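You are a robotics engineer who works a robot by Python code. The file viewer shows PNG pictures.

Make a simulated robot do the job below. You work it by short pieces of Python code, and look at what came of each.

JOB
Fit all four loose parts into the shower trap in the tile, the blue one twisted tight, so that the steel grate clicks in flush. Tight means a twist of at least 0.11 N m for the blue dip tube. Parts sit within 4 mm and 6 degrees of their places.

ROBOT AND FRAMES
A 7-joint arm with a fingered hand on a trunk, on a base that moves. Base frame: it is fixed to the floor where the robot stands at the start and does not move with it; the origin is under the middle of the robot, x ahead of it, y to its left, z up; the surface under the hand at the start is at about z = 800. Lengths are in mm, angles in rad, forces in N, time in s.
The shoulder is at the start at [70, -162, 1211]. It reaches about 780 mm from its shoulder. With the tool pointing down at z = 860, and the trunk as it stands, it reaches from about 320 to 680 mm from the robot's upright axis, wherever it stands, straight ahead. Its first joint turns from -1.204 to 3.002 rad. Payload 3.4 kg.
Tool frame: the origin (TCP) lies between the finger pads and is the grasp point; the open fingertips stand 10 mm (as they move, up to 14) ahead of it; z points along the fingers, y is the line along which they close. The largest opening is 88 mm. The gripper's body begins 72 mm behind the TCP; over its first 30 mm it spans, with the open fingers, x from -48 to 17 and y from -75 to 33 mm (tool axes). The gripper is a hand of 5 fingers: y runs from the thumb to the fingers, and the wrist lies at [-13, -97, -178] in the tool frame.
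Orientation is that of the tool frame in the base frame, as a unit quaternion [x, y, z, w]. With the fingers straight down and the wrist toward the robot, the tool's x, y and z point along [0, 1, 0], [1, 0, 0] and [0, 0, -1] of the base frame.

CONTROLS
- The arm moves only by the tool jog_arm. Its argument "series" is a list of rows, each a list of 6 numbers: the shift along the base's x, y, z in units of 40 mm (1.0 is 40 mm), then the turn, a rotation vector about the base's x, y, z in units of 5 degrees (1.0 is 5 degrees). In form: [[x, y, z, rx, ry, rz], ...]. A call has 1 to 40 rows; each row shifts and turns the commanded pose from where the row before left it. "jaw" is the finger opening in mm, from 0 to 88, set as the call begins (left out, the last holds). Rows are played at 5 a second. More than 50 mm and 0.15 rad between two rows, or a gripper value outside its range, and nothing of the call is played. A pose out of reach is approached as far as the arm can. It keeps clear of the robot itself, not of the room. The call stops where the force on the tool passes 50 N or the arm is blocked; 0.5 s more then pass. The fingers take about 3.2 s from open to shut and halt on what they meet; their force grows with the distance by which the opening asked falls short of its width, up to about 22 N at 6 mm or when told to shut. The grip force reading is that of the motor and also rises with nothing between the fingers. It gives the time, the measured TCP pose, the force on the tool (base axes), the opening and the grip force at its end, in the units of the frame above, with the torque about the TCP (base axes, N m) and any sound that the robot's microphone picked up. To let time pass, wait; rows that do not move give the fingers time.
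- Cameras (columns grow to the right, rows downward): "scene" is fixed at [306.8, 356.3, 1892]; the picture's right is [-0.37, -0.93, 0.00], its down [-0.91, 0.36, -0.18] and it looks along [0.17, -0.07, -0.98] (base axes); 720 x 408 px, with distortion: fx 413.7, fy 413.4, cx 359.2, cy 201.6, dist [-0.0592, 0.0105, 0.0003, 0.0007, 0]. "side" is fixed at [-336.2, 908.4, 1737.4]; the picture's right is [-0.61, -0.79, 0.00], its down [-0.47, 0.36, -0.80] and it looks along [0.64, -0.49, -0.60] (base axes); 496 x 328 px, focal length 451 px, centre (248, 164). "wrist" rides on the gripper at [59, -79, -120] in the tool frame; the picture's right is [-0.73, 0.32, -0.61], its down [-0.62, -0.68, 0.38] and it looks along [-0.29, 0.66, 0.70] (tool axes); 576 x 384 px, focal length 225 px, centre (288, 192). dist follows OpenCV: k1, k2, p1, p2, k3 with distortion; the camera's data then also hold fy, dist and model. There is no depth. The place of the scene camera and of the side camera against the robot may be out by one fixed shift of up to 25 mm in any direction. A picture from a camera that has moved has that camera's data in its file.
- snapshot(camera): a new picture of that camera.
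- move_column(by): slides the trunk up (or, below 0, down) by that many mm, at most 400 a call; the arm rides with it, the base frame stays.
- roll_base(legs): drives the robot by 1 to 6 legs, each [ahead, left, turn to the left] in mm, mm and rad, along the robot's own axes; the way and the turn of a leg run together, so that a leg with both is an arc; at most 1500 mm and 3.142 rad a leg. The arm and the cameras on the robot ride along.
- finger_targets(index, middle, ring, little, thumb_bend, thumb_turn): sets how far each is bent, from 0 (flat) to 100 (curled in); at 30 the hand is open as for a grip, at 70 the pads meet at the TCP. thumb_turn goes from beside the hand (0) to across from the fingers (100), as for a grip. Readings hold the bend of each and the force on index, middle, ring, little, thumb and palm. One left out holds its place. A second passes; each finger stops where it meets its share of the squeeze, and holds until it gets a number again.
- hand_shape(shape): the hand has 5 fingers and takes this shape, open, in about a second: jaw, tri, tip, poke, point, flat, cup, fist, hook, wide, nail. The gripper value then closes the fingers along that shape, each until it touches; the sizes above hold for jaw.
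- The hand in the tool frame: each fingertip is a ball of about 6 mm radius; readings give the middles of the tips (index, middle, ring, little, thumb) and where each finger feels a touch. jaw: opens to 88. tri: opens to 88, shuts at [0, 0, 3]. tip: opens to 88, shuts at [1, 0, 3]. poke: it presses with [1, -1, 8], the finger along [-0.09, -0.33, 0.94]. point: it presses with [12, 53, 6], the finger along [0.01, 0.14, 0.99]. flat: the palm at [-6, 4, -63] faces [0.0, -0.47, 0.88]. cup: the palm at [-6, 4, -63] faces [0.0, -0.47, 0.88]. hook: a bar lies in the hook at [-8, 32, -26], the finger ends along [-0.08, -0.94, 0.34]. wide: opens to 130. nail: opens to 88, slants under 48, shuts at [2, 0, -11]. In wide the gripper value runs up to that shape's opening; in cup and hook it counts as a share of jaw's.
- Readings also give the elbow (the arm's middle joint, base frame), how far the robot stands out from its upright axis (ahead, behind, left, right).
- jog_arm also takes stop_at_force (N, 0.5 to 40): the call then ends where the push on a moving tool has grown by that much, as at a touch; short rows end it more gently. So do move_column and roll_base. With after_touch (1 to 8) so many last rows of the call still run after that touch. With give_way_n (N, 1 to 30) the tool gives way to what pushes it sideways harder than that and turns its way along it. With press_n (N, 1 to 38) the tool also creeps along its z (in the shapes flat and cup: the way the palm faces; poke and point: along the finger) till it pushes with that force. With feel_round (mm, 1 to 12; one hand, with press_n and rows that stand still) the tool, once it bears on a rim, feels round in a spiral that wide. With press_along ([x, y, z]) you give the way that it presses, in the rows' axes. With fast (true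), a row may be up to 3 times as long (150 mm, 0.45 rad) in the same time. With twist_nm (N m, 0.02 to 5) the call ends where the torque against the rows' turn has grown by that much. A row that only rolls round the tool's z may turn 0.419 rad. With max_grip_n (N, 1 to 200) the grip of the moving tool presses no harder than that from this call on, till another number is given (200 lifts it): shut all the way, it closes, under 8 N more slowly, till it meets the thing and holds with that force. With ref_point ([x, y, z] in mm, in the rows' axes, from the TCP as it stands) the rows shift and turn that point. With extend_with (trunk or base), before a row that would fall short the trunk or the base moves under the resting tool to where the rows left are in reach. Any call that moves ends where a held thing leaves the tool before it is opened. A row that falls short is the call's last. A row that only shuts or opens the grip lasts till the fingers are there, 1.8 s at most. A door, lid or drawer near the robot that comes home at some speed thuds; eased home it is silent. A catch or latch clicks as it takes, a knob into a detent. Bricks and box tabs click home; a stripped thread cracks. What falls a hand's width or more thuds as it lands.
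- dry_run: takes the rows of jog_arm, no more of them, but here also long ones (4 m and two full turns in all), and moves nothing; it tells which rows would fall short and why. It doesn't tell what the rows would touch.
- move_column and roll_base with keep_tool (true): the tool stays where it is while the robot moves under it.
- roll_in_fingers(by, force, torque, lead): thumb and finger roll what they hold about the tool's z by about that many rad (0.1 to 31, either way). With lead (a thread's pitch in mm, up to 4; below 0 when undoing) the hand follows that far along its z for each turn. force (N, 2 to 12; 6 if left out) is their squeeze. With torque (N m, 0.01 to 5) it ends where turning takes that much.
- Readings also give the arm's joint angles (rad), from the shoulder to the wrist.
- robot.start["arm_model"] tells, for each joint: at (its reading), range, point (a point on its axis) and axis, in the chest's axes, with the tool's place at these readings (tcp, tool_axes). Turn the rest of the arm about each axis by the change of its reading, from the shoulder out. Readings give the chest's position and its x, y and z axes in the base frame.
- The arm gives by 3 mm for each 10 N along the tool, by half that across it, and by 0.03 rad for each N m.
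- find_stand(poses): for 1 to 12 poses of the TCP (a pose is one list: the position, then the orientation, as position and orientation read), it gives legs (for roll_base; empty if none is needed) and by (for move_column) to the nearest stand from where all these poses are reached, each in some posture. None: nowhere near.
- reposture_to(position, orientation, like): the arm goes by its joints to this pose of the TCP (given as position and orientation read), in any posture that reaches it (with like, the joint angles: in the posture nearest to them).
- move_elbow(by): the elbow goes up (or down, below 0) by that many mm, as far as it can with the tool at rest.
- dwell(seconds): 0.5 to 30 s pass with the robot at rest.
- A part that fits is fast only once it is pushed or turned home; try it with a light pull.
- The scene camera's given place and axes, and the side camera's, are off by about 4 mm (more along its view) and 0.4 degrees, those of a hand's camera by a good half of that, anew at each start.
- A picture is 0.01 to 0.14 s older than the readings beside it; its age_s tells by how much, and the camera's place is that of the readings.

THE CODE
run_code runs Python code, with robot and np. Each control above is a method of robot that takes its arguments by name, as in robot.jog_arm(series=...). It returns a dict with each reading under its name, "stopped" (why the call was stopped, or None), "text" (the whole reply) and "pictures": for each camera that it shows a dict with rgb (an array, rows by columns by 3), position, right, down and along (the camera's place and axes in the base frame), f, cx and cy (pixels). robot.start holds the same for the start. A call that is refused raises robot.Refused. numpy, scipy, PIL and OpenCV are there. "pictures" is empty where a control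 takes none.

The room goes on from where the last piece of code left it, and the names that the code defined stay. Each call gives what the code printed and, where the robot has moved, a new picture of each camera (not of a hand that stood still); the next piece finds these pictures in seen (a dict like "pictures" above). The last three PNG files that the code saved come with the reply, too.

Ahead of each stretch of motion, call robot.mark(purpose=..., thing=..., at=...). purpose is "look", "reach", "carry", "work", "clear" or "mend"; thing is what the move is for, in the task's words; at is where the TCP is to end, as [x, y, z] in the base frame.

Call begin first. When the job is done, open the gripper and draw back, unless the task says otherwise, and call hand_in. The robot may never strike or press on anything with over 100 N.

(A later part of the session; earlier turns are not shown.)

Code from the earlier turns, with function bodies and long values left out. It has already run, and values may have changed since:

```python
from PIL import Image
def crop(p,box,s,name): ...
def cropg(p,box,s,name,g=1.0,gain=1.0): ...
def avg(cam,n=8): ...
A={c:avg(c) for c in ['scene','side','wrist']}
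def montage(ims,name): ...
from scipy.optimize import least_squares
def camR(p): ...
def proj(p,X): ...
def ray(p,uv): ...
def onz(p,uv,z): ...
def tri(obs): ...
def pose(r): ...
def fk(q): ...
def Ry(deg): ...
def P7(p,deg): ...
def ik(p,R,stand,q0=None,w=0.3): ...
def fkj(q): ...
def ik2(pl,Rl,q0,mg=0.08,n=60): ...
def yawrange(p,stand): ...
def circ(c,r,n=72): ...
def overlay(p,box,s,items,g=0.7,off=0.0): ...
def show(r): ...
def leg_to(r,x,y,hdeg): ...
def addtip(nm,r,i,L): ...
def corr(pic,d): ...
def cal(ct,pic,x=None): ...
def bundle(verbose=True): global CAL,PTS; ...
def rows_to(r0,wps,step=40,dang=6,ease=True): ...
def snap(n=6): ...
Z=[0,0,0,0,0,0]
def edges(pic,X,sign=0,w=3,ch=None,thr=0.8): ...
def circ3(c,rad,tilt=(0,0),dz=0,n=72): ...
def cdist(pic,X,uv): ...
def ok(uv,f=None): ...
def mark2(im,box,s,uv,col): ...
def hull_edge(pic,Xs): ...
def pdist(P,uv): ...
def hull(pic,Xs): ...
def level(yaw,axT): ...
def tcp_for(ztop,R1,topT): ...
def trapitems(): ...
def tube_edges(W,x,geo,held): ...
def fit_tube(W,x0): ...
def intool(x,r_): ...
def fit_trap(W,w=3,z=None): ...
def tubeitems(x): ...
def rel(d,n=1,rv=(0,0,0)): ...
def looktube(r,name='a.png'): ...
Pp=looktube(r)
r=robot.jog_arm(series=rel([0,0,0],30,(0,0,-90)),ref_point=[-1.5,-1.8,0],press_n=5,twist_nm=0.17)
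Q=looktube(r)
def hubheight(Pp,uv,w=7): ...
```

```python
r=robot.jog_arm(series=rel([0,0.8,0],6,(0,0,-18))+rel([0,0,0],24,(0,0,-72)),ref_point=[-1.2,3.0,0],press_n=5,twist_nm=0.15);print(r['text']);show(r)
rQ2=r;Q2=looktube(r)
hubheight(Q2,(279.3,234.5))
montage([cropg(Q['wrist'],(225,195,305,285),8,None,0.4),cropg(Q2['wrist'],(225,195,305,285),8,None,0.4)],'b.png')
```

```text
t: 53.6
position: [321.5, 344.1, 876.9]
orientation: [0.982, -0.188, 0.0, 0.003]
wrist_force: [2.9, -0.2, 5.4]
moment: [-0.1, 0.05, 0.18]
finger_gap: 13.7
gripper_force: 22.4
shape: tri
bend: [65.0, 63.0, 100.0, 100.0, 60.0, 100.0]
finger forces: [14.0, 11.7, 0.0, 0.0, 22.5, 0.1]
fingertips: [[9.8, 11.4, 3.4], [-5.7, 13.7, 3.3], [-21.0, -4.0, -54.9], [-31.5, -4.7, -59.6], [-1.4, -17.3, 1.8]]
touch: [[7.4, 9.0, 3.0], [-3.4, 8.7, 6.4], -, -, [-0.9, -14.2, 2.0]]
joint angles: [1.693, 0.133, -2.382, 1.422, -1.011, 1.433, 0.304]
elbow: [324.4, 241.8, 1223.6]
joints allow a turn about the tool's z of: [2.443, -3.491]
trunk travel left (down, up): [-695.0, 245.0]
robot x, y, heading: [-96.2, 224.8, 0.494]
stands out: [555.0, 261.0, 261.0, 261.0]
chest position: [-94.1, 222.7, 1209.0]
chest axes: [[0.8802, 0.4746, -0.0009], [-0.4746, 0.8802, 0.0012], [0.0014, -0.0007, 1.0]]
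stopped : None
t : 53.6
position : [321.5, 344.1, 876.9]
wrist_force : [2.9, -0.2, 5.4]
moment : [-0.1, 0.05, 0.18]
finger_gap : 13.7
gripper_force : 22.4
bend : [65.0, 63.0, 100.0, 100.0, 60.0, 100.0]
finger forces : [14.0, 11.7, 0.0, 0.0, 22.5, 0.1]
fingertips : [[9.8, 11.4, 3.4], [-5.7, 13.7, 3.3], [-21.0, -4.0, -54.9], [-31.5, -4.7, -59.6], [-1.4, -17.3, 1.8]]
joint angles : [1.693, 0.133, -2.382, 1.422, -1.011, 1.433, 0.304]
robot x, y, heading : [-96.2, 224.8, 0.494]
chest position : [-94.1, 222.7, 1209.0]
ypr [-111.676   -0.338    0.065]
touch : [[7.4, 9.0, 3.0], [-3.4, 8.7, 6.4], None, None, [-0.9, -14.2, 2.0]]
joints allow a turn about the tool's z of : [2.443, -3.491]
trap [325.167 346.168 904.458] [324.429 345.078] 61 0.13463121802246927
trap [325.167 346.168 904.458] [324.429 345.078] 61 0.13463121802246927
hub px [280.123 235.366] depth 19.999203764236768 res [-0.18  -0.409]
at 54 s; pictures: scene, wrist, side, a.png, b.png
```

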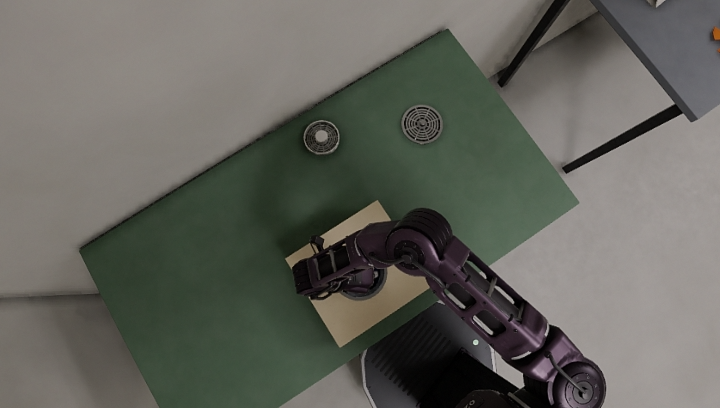

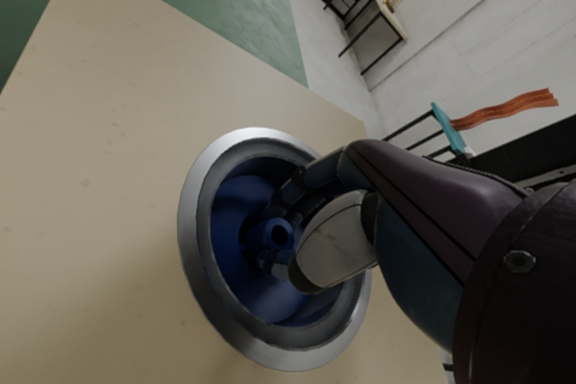

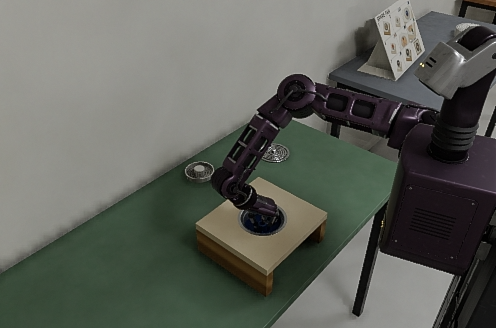

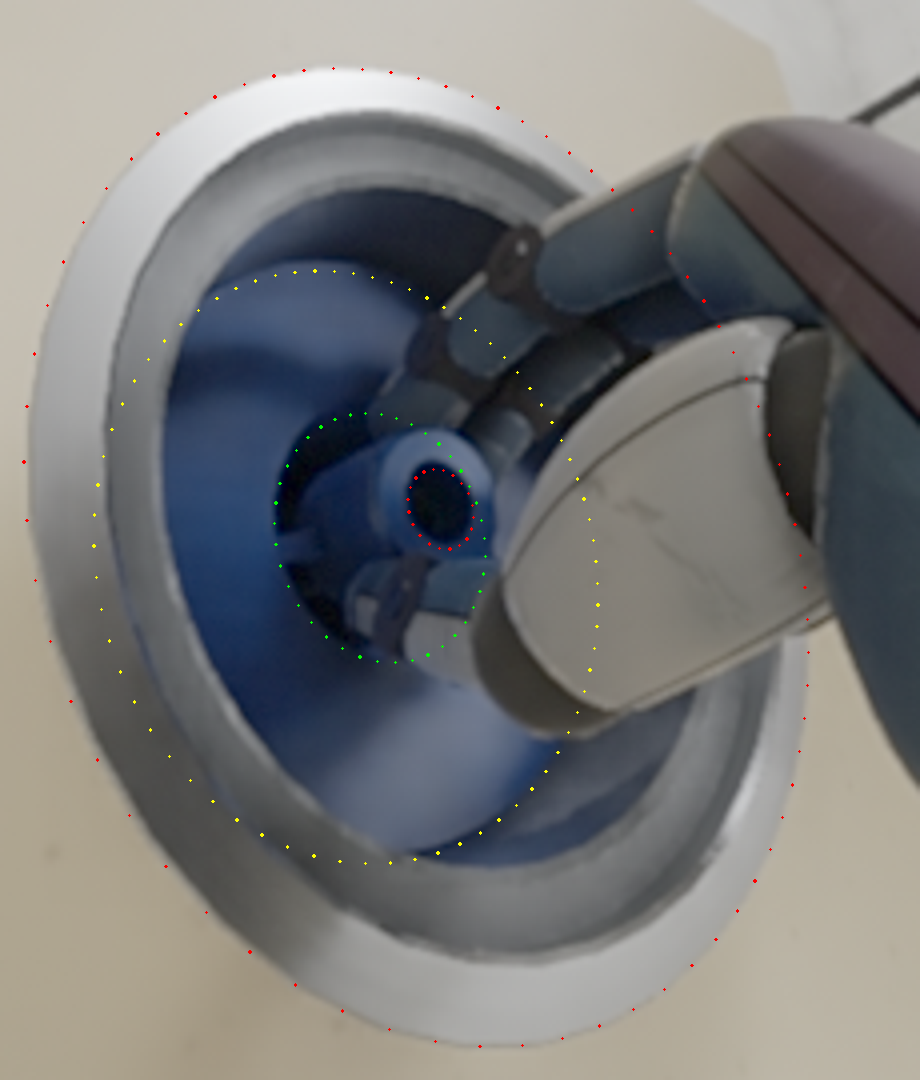

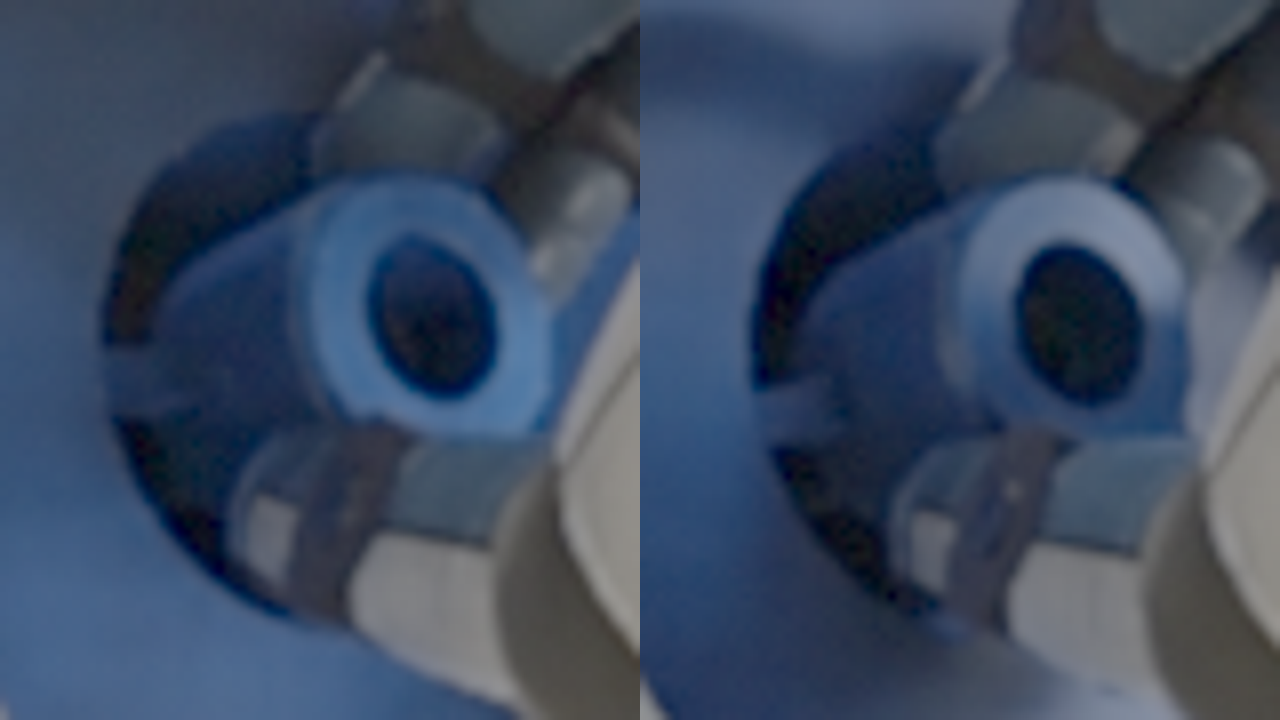

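```python
def ft(n=20):
    L=[robot.snapshot(camera='side') for i in range(n)]
    if 'moment' not in L[0]: print(L[0]['text']);return
    Mm=np.array([l['moment'] for l in L]);Ff=np.array([l['wrist_force'] for l in L])
    print('t',L[0]['t'],L[-1]['t'],'M',Mm.mean(0),Mm.std(0),'F',Ff.mean(0),Ff.std(0));print(Mm[:,2])
ft()
```

```text
taken
at 54 s; pictures: none, as the robot has not moved
```

```python
for i in range(2):
    r=robot.dwell(seconds=0.5);print({k:r.get(k) for k in ['t','moment','wrist_force','mean force','finger forces','fingertips','touch']})
```

```text
{'t': 54.1, 'moment': [-0.03, -0.03, 0.17], 'wrist_force': [1.0, -0.5, 5.5], 'mean force': [2.64, -0.83, 5.68], 'finger forces': [14.3, 10.0, 0.0, 0.0, 23.7, 0.1], 'fingertips': [[4.8, 13.5, 3.3], [-5.7, 11.9, 2.7], [-21.0, -4.0, -54.9], [-31.5, -4.7, -59.6], [0.6, -18.0, 2.0]], 'touch': [[3.5, 10.8, 4.1], [-2.2, 10.1, 5.4], None, None, [1.4, -14.4, 1.8]]}
{'t': 54.6, 'moment': [0.0, -0.03, 0.17], 'wrist_force': [0.8, -0.5, 5.7], 'mean force': [1.39, -1.17, 5.34], 'finger forces': [14.2, 9.8, 0.0, 0.0, 23.4, 0.0], 'fingertips': [[4.8, 13.5, 3.3], [-5.7, 11.9, 2.7], [-21.0, -4.0, -54.9], [-31.5, -4.7, -59.6], [0.6, -18.0, 2.0]], 'touch': [[4.0, 10.4, 4.9], [-2.8, 9.9, 4.6], None, None, [1.2, -14.1, 2.4]]}
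at 55 s; pictures: scene, wrist, side
```

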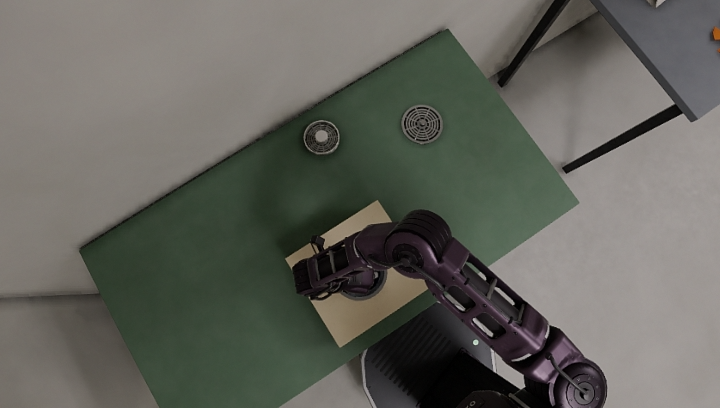

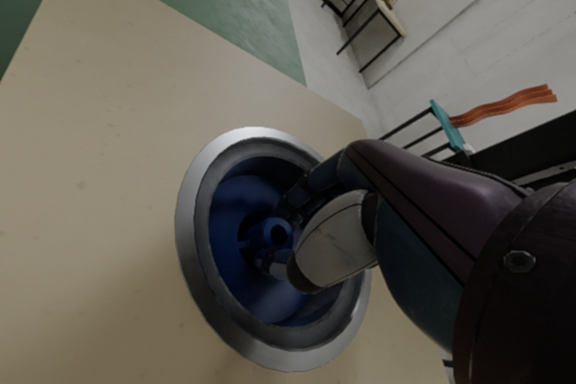

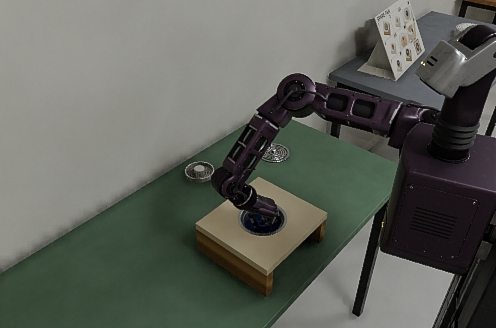

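```python
Q3=snap(8)
r=robot.jog_arm(series=rel([0,0,0],8,(0,0,-12)),ref_point=[2.0,1.5,0],press_n=2,twist_nm=0.05);print(r['text']);show(r)
Q4=snap(8)
hubheight(Q3,(279.3,234.5));hubheight(Q4,(279.3,234.5))
montage([cropg(q['wrist'],(225,195,305,285),6,None,0.4) for q in (Q2,Q3,Q4)],'b.png')
```

```text
t: 56.5
position: [316.8, 347.1, 877.2]
orientation: [0.956, -0.294, -0.003, 0.004]
wrist_force: [-4.6, 4.0, 1.3]
moment: [-0.02, 0.04, 0.02]
finger_gap: 14.8
gripper_force: 21.9
shape: tri
bend: [62.0, 70.0, 100.0, 100.0, 60.0, 100.0]
finger forces: [12.9, 7.3, 0.0, 0.0, 20.3, 0.0]
fingertips: [[3.4, 13.7, 4.9], [-7.6, 7.9, 0.6], [-21.0, -4.0, -54.9], [-31.5, -4.7, -59.6], [-0.1, -15.2, 2.3]]
touch: [[3.9, 10.4, 3.1], [-4.1, 6.1, 4.5], -, -, [1.0, -12.5, 1.9]]
joint angles: [1.679, 0.154, -2.388, 1.37, -0.894, 1.408, 0.4]
elbow: [327.7, 235.9, 1223.3]
joints allow a turn about the tool's z of: [2.094, -3.665]
trunk travel left (down, up): [-695.0, 245.0]
robot x, y, heading: [-96.2, 224.8, 0.494]
stands out: [564.0, 261.0, 261.0, 262.0]
chest position: [-95.6, 224.1, 1210.9]
chest axes: [[0.8802, 0.4746, -0.0006], [-0.4746, 0.8802, -0.0003], [0.0004, 0.0005, 1.0]]
stopped : None
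t : 56.5
position : [316.8, 347.1, 877.2]
wrist_force : [-4.6, 4.0, 1.3]
moment : [-0.02, 0.04, 0.02]
finger_gap : 14.8
gripper_force : 21.9
bend : [62.0, 70.0, 100.0, 100.0, 60.0, 100.0]
finger forces : [12.9, 7.3, 0.0, 0.0, 20.3, 0.0]
fingertips : [[3.4, 13.7, 4.9], [-7.6, 7.9, 0.6], [-21.0, -4.0, -54.9], [-31.5, -4.7, -59.6], [-0.1, -15.2, 2.3]]
joint angles : [1.679, 0.154, -2.388, 1.37, -0.894, 1.408, 0.4]
robot x, y, heading : [-96.2, 224.8, 0.494]
chest position : [-95.6, 224.1, 1210.9]
ypr [-124.188   -0.539   -0.194]
touch : [[3.9, 10.4, 3.1], [-4.1, 6.1, 4.5], None, None, [1.0, -12.5, 1.9]]
joints allow a turn about the tool's z of : [2.094, -3.665]
trap [320.674 343.065 900.045] [321.362 344.535] 66 1.5160792903357367
hub px [279.206 235.189] depth 27.083836250797958 res [-0.503 -1.132]
trap [325.043 346.56  904.114] [324.081 346.522] 61 0.10552691954443605
hub px [274.171 230.216] depth 20.14860326662813 res [-0.009 -0.019]
at 57 s; pictures: scene, wrist, side, b.png
```

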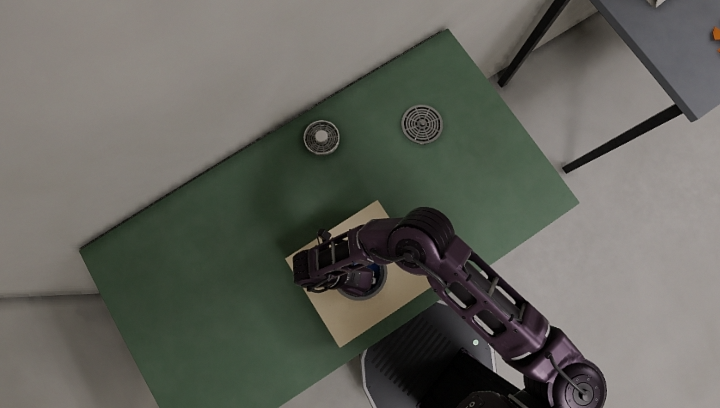

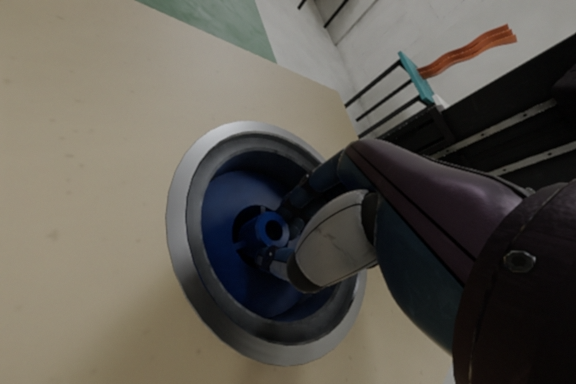

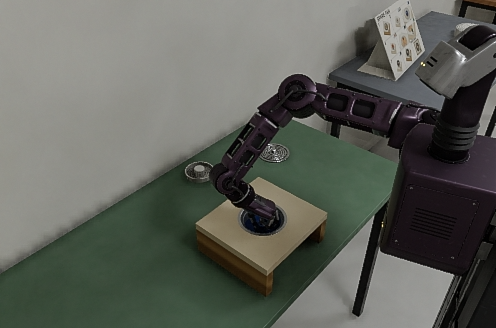

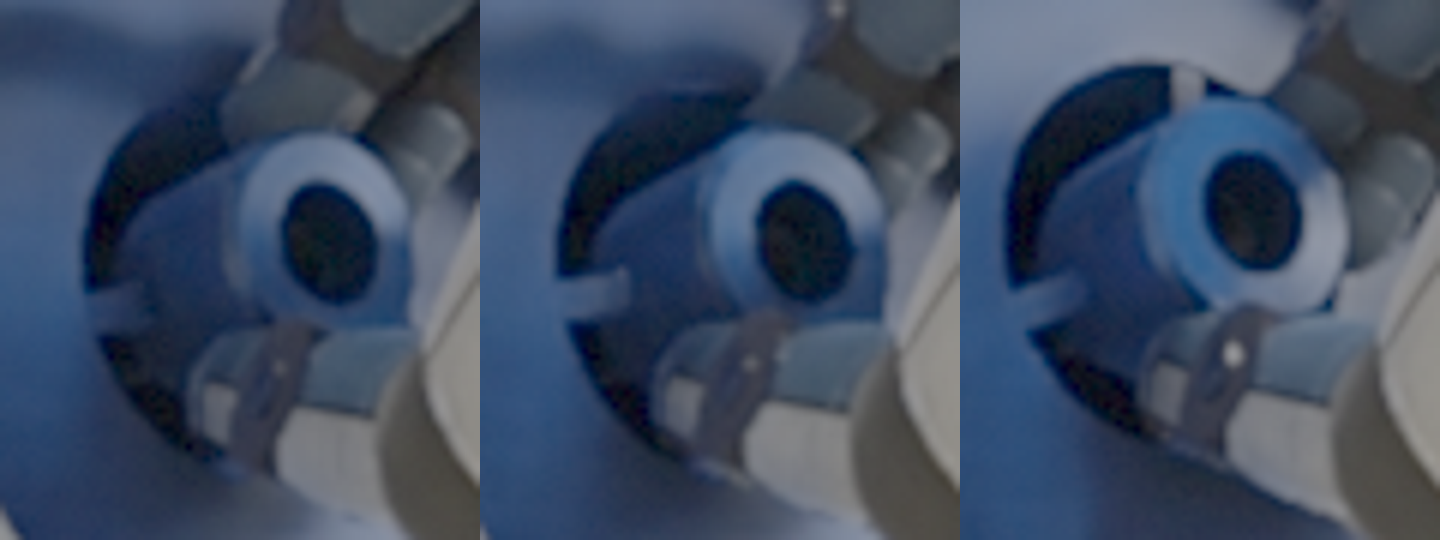

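```python
def spoke(q,hubuv,uv,zh):
    W=cal('wrist',q['wrist']);h=onz(W,hubuv,zh);s=onz(W,uv,zh-15.5);d=s-h
    return np.degrees(np.arctan2(d[1],d[0])),np.linalg.norm(d[:2])
for nm,q,h,uv,z in [('P',Pp,(279.2,235.5),(225+108/8,195+345/8),885),('Q',Q,(279.3,234.7),(225+105/8,195+383/8),883.5),('Q2',Q2,(280.1,235.4),(225+88/6,195+315/6),884.4),('Q3',Q3,(279.2,235.2),(225+79/6,195+300/6),884),('Q4',Q4,(274.2,230.2),(225+57/6,195+312/6),884),('Q4b',Q4,(274.2,230.2),(225+227/6,195+68/6),884)]:
    print(nm,spoke(q,h,uv,z))
print(Q2['wrist']['position'],Q3['wrist']['position'],Q2['wrist']['along'],Q3['wrist']['along'])
d=np.abs(Q4['scene']['rgb']-A['scene']['rgb']).max(2)
Image.fromarray(np.clip(d*4,0,255).astype(np.uint8)).crop((260,90,480,360)).resize((880,1080)).save('c.png')
cropg(Q4['wrist'],(160,110,400,380),4,'a.png',0.5)
```

```text
P (np.float64(-173.31219285121932), np.float64(20.299399589548884))
Q (np.float64(106.34788995315192), np.float64(20.609125595895136))
Q2 (np.float64(23.37841595338245), np.float64(20.59956476389038))
Q3 (np.float64(19.2652440033791), np.float64(20.257660813776518))
Q4 (np.float64(19.358489485752127), np.float64(20.714709025625524))
Q4b (np.float64(-100.45667329383743), np.float64(22.233495654209815))
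[405.7 395.9 997.2] [407.2 397.3 995.4] [-0.512 -0.508 -0.693] [-0.514 -0.507 -0.692]
at 57 s; pictures: c.png, a.png
```

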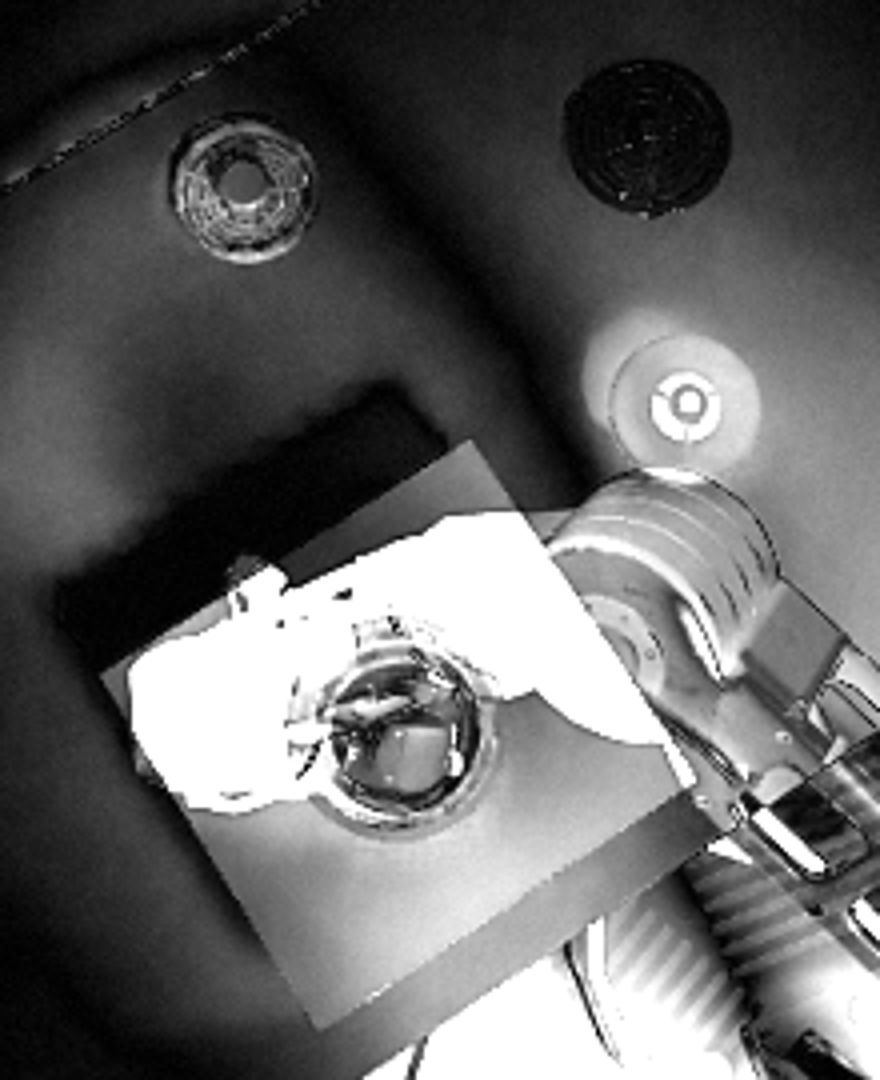

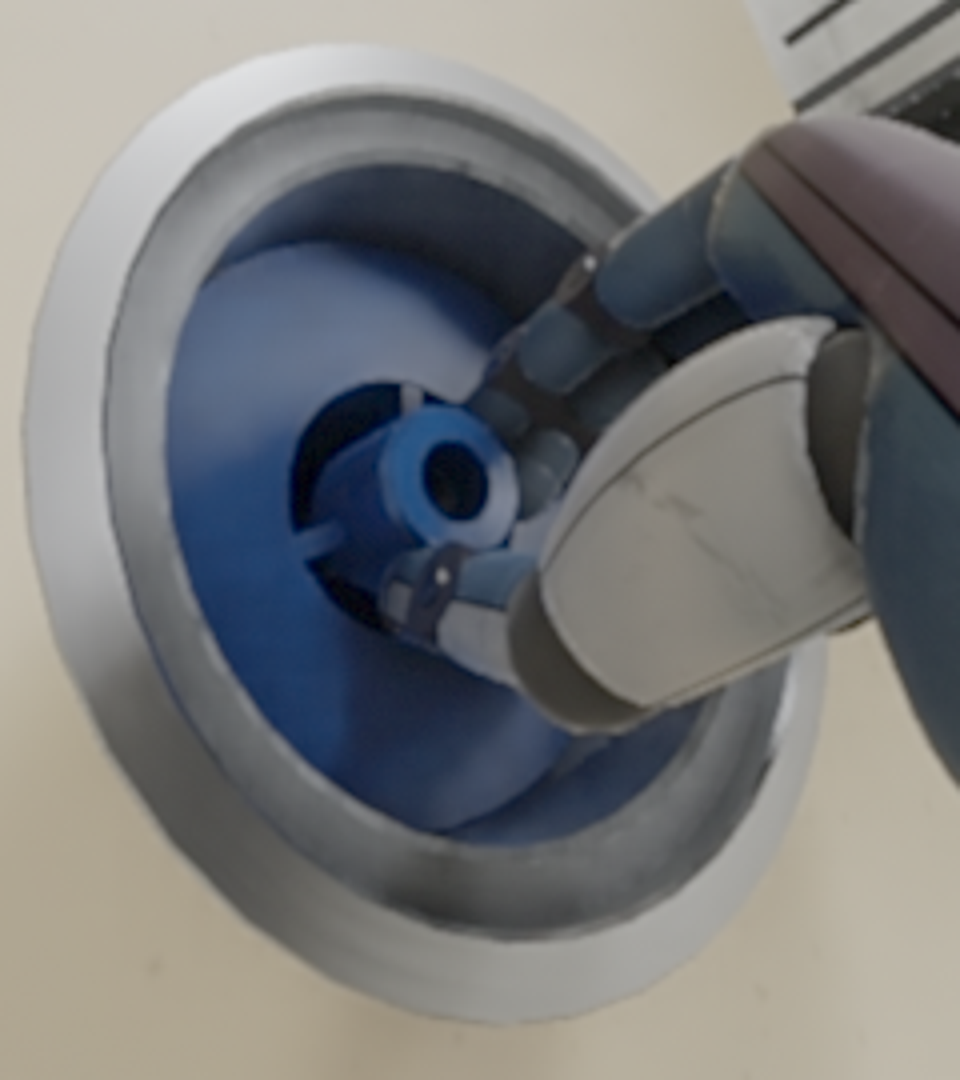

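```python
r=robot.jog_arm(series=rel([4.7,-2.2,0],3,(0,0,-3))+[Z]);show(r)
Q5=snap(8)
montage([cropg(q['wrist'],(225,195,305,285),6,None,0.4) for q in (Q3,Q4,Q5)],'b.png')
```

```text
stopped : None
t : 57.6
position : [319.7, 346.4, 875.9]
wrist_force : [-10.1, 6.6, 1.2]
moment : [0.01, 0.11, -0.03]
finger_gap : 14.2
gripper_force : 22.1
bend : [62.0, 69.0, 100.0, 100.0, 60.0, 100.0]
finger forces : [13.5, 14.4, 0.1, 0.0, 18.7, 0.1]
fingertips : [[0.3, 13.4, 2.9], [-8.9, 9.4, 2.4], [-21.0, -4.0, -54.9], [-31.5, -4.7, -59.6], [-2.6, -16.2, 0.7]]
joint angles : [1.676, 0.171, -2.384, 1.358, -0.874, 1.405, 0.414]
robot x, y, heading : [-96.3, 224.8, 0.494]
chest position : [-95.7, 224.6, 1210.5]
ypr [-127.086   -0.291   -0.507]
touch : [[3.1, 10.9, 3.6], [-6.8, 6.6, 5.9], None, None, [-1.1, -13.0, 1.9]]
joints allow a turn about the tool's z of : [2.094, -3.665]
at 58 s; pictures: scene, wrist, side, b.png
```

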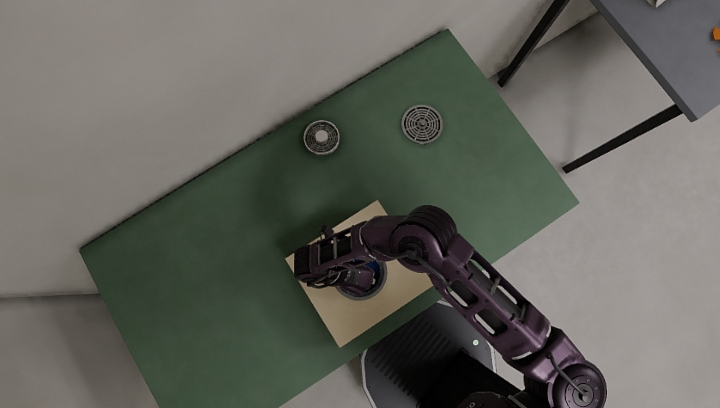

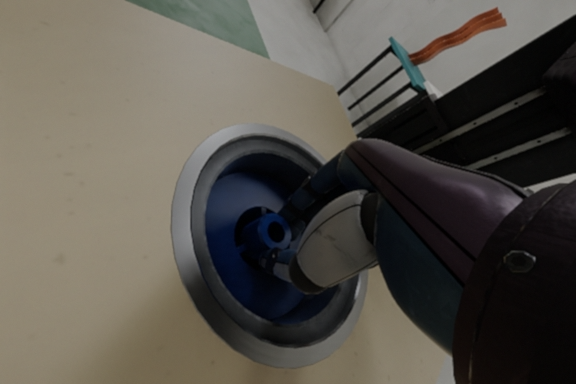

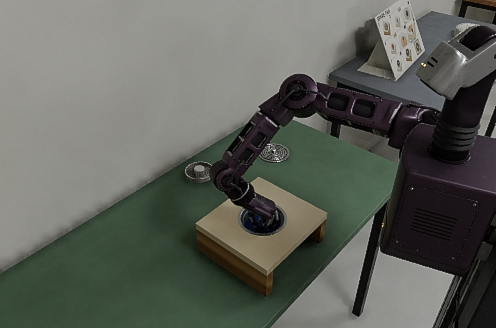

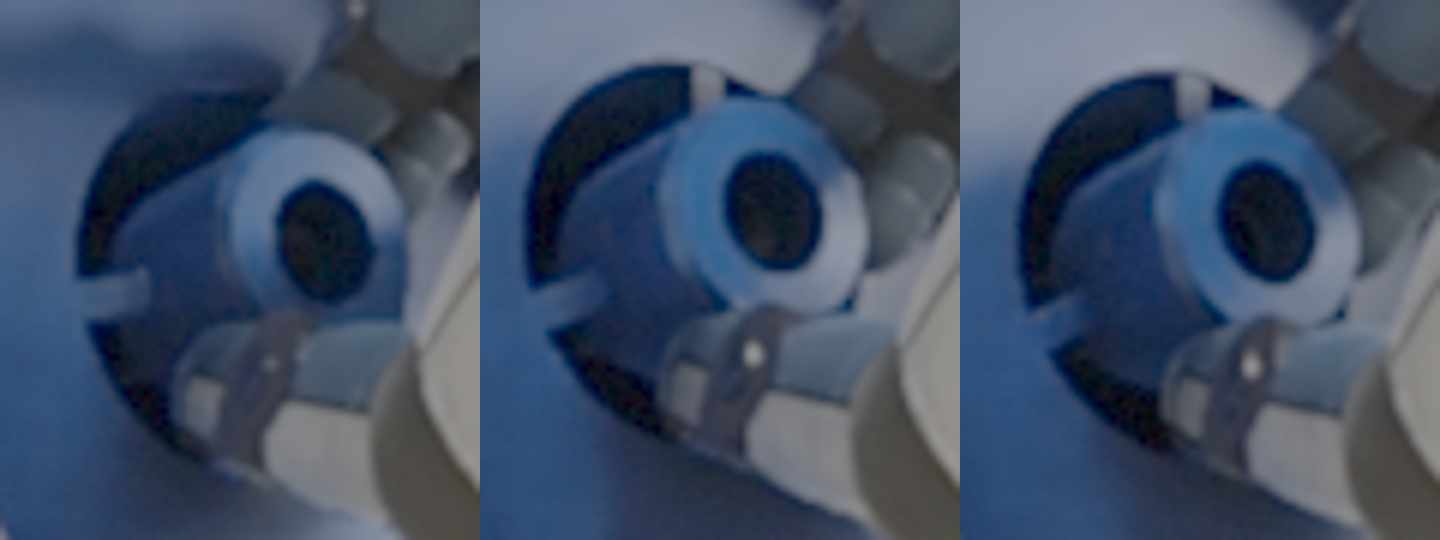

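```python
robot.mark(purpose='work',thing='blue dip tube',at=[323.5,345,879.5])
r=robot.jog_arm(series=rel([0.5,0,3],2)+[Z],jaw=38);show(r)
p,R=pose(r)
rows=rel([323.5-p[0],345-p[1],880.5-p[2]],2,(0,0,16))+rel([0,0,0],17,(0,0,141))
print(robot.dry_run(series=rows)['text'].split('\n')[0])
Q6=snap(8)
cropg(Q6['wrist'],(160,110,400,380),4,'a.png',0.5)
hubheight(Q6,(279.3,234.5))
```

```text
stopped : None
t : 59.3
position : [325.4, 342.4, 878.9]
wrist_force : [-0.2, 0.1, 0.3]
moment : [0.0, 0.02, 0.0]
finger_gap : 38.1
gripper_force : 0.1
bend : [52.0, 53.0, 95.0, 96.0, 53.0, 100.0]
finger forces : [0.0, 0.0, 0.0, 0.1, 0.1, 0.0]
fingertips : [[7.4, 25.2, 2.0], [-6.5, 25.2, 3.2], [-20.9, -6.1, -46.7], [-31.2, -7.6, -51.0], [0.1, -26.3, 3.1]]
joint angles : [1.684, 0.178, -2.384, 1.361, -0.88, 1.412, 0.415]
robot x, y, heading : [-96.2, 224.8, 0.494]
chest position : [-94.2, 225.0, 1210.8]
ypr [-126.978   -0.109   -0.326]
joints allow a turn about the tool's z of : [2.094, -3.665]
every row is in reach
trap [325.43  346.154 905.056] [324.346 344.79 ] 60 0.07940130375218887
hub px [282.459 238.349] depth 20.142031065584092 res [0.004 0.01 ]
at 59 s; pictures: scene, wrist, side, a.png
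```

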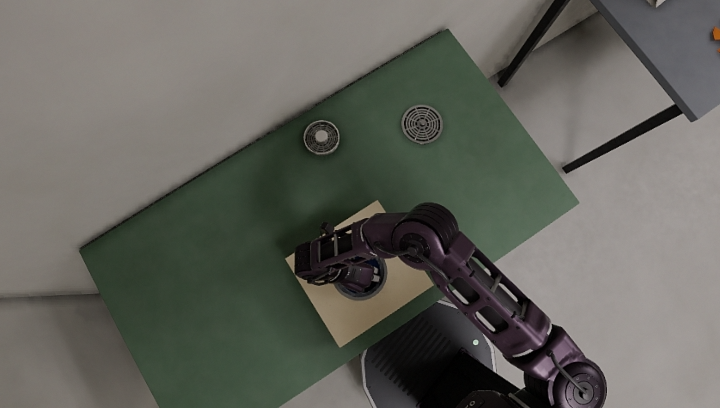

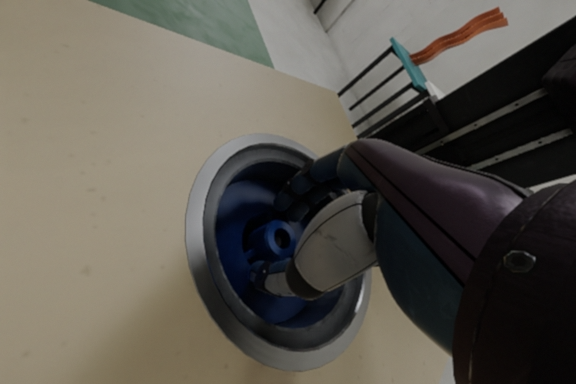

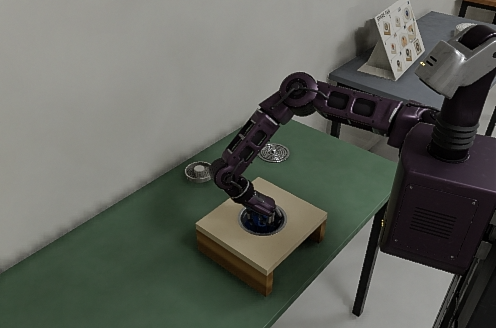

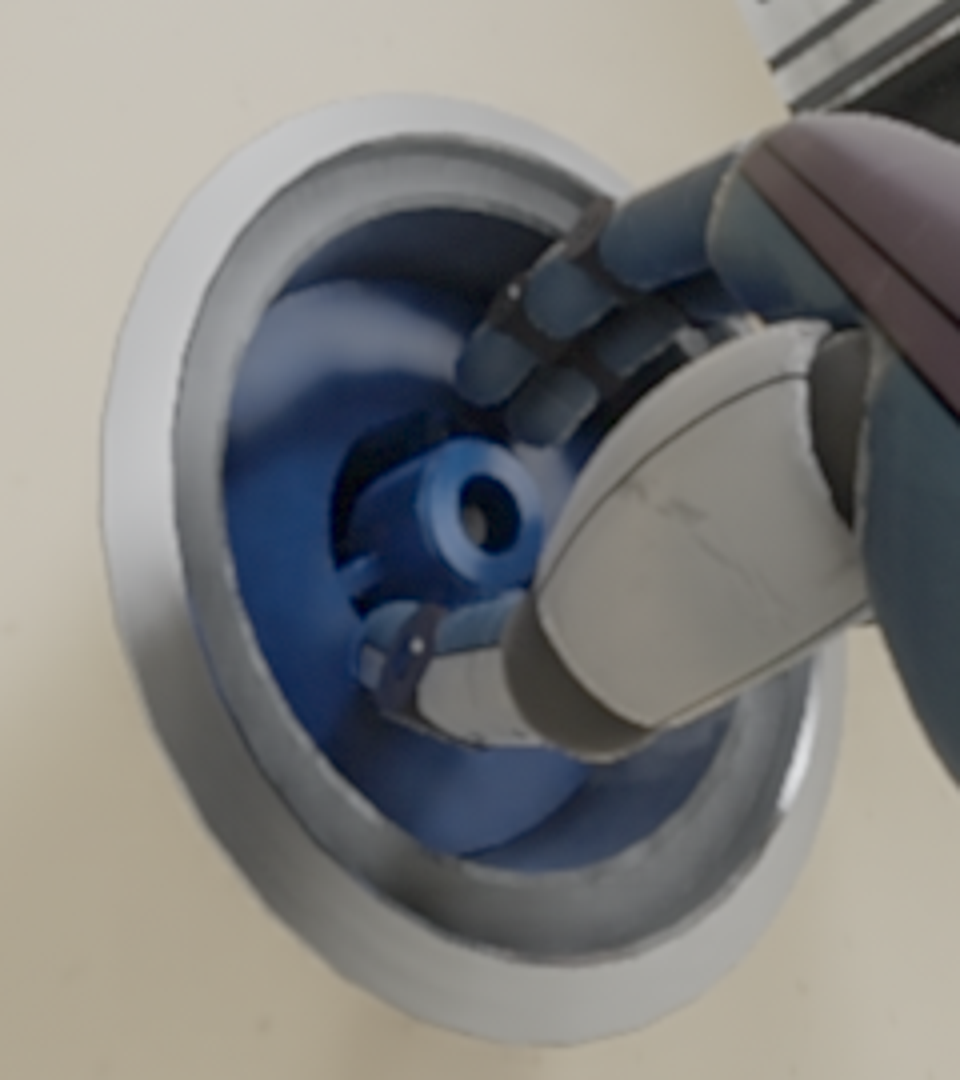

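```python
rows=rel([323.5-p[0],345-p[1],884-p[2]],2,(0,0,12))+rel([0,0,0],16,(0,0,133))+rel([0,0,-4],2,(0,0,12))
r=robot.jog_arm(series=rows);show(r)
Q7=snap(8);rQ7=r
cropg(Q7['wrist'],(160,110,400,380),4,'a.png',0.5)
TN=hubheight(Q7,(279.3,234.5));p,R=pose(r);print('hub in tool',R.inv().apply(TN-[0,0,20]-p))
```

```text
stopped : None
t : 63.8
position : [322.4, 344.8, 881.2]
wrist_force : [0.1, -0.2, -0.4]
moment : [0.0, -0.01, 0.01]
finger_gap : 38.3
gripper_force : 0.1
bend : [52.0, 53.0, 95.0, 96.0, 54.0, 100.0]
finger forces : [0.0, 0.0, 0.1, 0.0, 0.0, 0.0]
fingertips : [[7.4, 25.2, 2.0], [-6.5, 25.2, 3.2], [-20.9, -6.1, -46.7], [-31.2, -7.6, -51.0], [0.1, -26.3, 3.1]]
joint angles : [1.826, 0.428, -2.557, 2.241, -2.719, 1.089, -0.84]
robot x, y, heading : [-96.2, 224.8, 0.494]
chest position : [-93.1, 223.8, 1209.7]
ypr [29.999 -0.313 -0.084]
joints allow a turn about the tool's z of : [4.887, -1.047]
trap [320.864 345.729 902.631] [320.601 346.062] 95 0.09127246779871609
hub px [276.651 235.585] depth 20.409552045874534 res [-0.123 -0.281]
hub in tool [ 1.57  -0.858 -1.438]
at 64 s; pictures: scene, wrist, side, a.png
```

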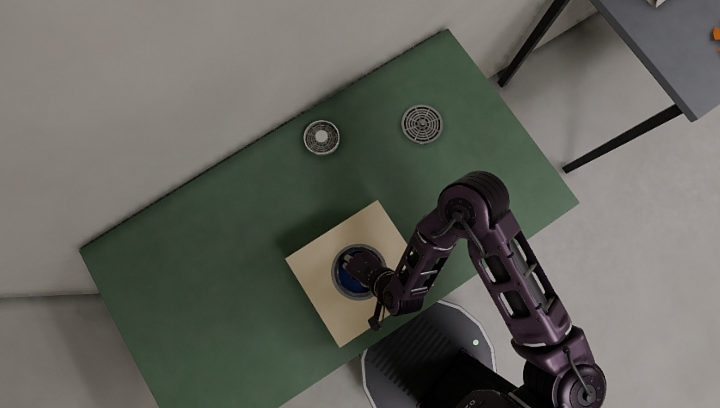

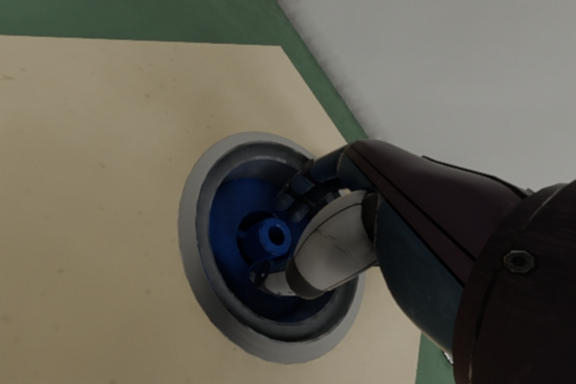

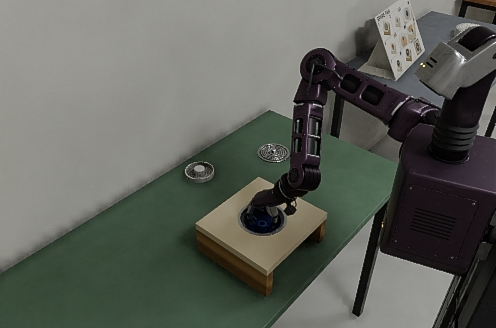

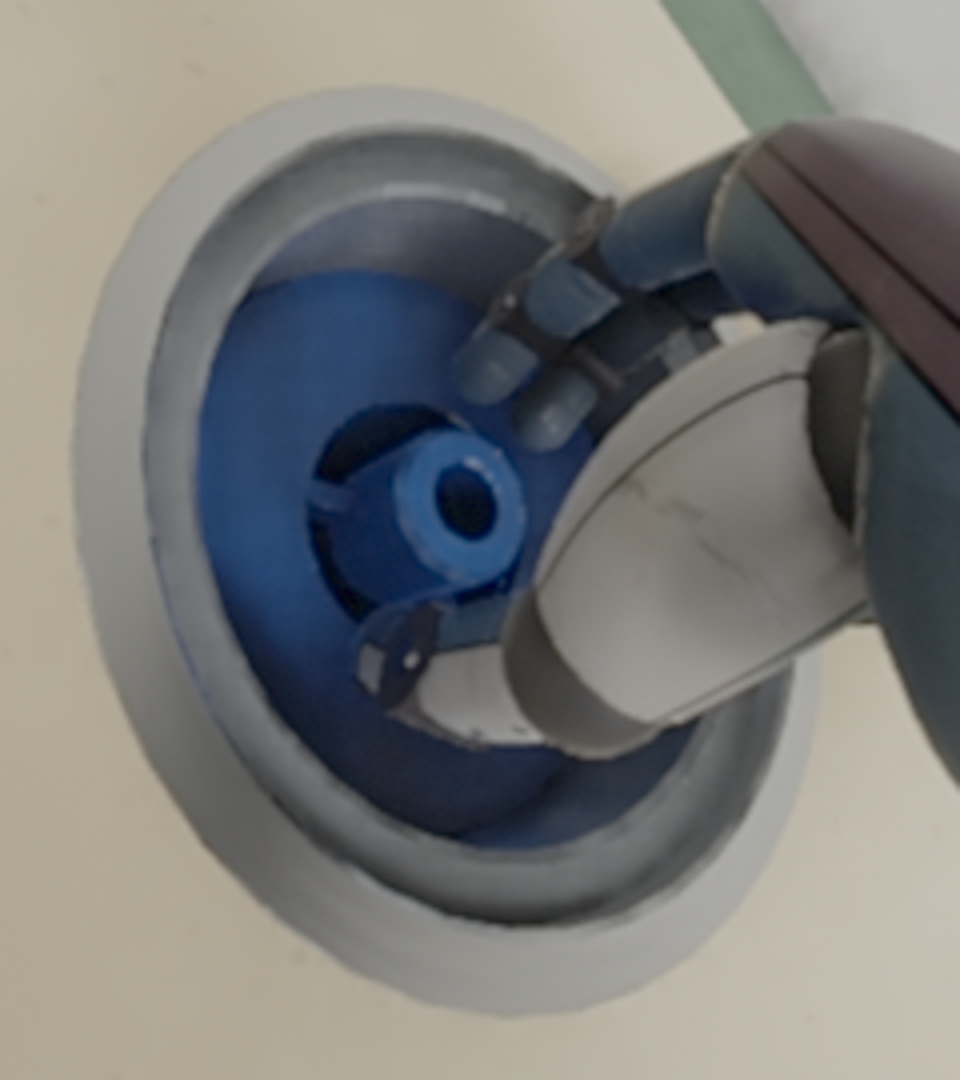

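```python
print(spoke(Q7,(276.65,235.6),(160+310/4,110+490/4),882.4))
r=robot.jog_arm(series=rel([0,1.6,-2.6],1)+[Z]*6,jaw=0);show(r)
Q8=snap(6)
r=robot.jog_arm(series=rel([0,0,0],18,(0,0,-36)),twist_nm=0.16);print(r['text']);show(r)
Q9=snap(8)
montage([cropg(q['wrist'],(225,195,305,285),6,None,0.4) for q in (Q7,Q8,Q9)],'b.png')
hubheight(Q8,(279.3,234.5));hubheight(Q9,(279.3,234.5))
```

```text
(np.float64(138.24376089629257), np.float64(20.58016968336405))
stopped : None
t : 65.7
position : [324.0, 344.8, 877.5]
wrist_force : [-1.0, -1.4, 0.2]
moment : [-0.02, 0.0, 0.0]
finger_gap : 16.4
gripper_force : 22.5
bend : [64.0, 63.0, 99.0, 100.0, 61.0, 100.0]
finger forces : [9.6, 12.2, 0.0, 0.1, 19.9, 0.0]
fingertips : [[6.5, 12.4, 2.5], [-7.1, 14.5, 3.7], [-21.0, -4.8, -50.7], [-29.9, -6.9, -55.8], [0.3, -17.2, 2.0]]
joint angles : [1.803, 0.438, -2.538, 2.227, -2.719, 1.096, -0.86]
robot x, y, heading : [-96.2, 224.8, 0.494]
chest position : [-93.3, 223.9, 1210.2]
ypr [29.999 -0.313 -0.084]
mean force : [-0.32, -0.25, -0.09]
touch : [[6.1, 11.0, 3.5], [-4.9, 10.0, 4.3], None, None, [0.5, -13.0, 2.2]]
joints allow a turn about the tool's z of : [4.887, -1.047]
t: 68.6
position: [322.1, 348.0, 879.0]
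orientation: [0.607, 0.795, 0.001, 0.002]
wrist_force: [2.1, 1.7, 0.5]
moment: [0.02, -0.03, 0.16]
finger_gap: 14.1
gripper_force: 22.2
shape: tri
bend: [65.0, 62.0, 100.0, 100.0, 61.0, 100.0]
finger forces: [10.8, 13.2, 0.0, 0.0, 17.1, 0.0]
fingertips: [[8.4, 12.0, 2.8], [-6.4, 15.5, 3.2], [-20.9, -4.1, -54.8], [-30.4, -4.6, -58.9], [1.0, -16.2, 1.9]]
touch: [[5.3, 8.9, 3.2], [-4.1, 11.9, 4.3], -, -, [-0.4, -13.0, 2.4]]
joint angles: [1.696, 0.45, -2.372, 2.204, -2.552, 1.316, -0.803]
elbow: [349.0, 149.6, 1225.5]
joints allow a turn about the tool's z of: [4.538, -1.222]
trunk travel left (down, up): [-696.0, 244.0]
robot x, y, heading: [-96.2, 224.8, 0.494]
stands out: [472.0, 261.0, 261.0, 352.0]
chest position: [-95.0, 222.8, 1210.1]
chest axes: [[0.8802, 0.4746, -0.0013], [-0.4745, 0.8802, 0.0015], [0.0018, -0.0007, 1.0]]
stopped in row 8: the torque grew by the amount asked; the commanded pose is now the measured one
stopped : stopped in row 8: the torque grew by the amount asked; the commanded pose is now the measured one
t : 68.6
position : [322.1, 348.0, 879.0]
wrist_force : [2.1, 1.7, 0.5]
moment : [0.02, -0.03, 0.16]
finger_gap : 14.1
gripper_force : 22.2
bend : [65.0, 62.0, 100.0, 100.0, 61.0, 100.0]
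finger forces : [10.8, 13.2, 0.0, 0.0, 17.1, 0.0]
fingertips : [[8.4, 12.0, 2.8], [-6.4, 15.5, 3.2], [-20.9, -4.1, -54.8], [-30.4, -4.6, -58.9], [1.0, -16.2, 1.9]]
joint angles : [1.696, 0.45, -2.372, 2.204, -2.552, 1.316, -0.803]
robot x, y, heading : [-96.2, 224.8, 0.494]
chest position : [-95.0, 222.8, 1210.1]
ypr [15.275 -0.23  -0.113]
touch : [[5.3, 8.9, 3.2], [-4.1, 11.9, 4.3], None, None, [-0.4, -13.0, 2.4]]
joints allow a turn about the tool's z of : [4.538, -1.222]
stopped in row 8 : the torque grew by the amount asked; the commanded pose is now the measured one
trap [319.524 344.839 903.458] [319.485 344.858] 96 0.11274266759308998
hub px [280.931 237.381] depth 20.244676959277285 res [-0.165 -0.392]
trap [319.771 346.084 904.719] [319.933 345.871] 95 0.10609818803447542
hub px [282.266 237.829] depth 20.192814359758017 res [-0.087 -0.213]
at 69 s; pictures: scene, wrist, side, b.png
```

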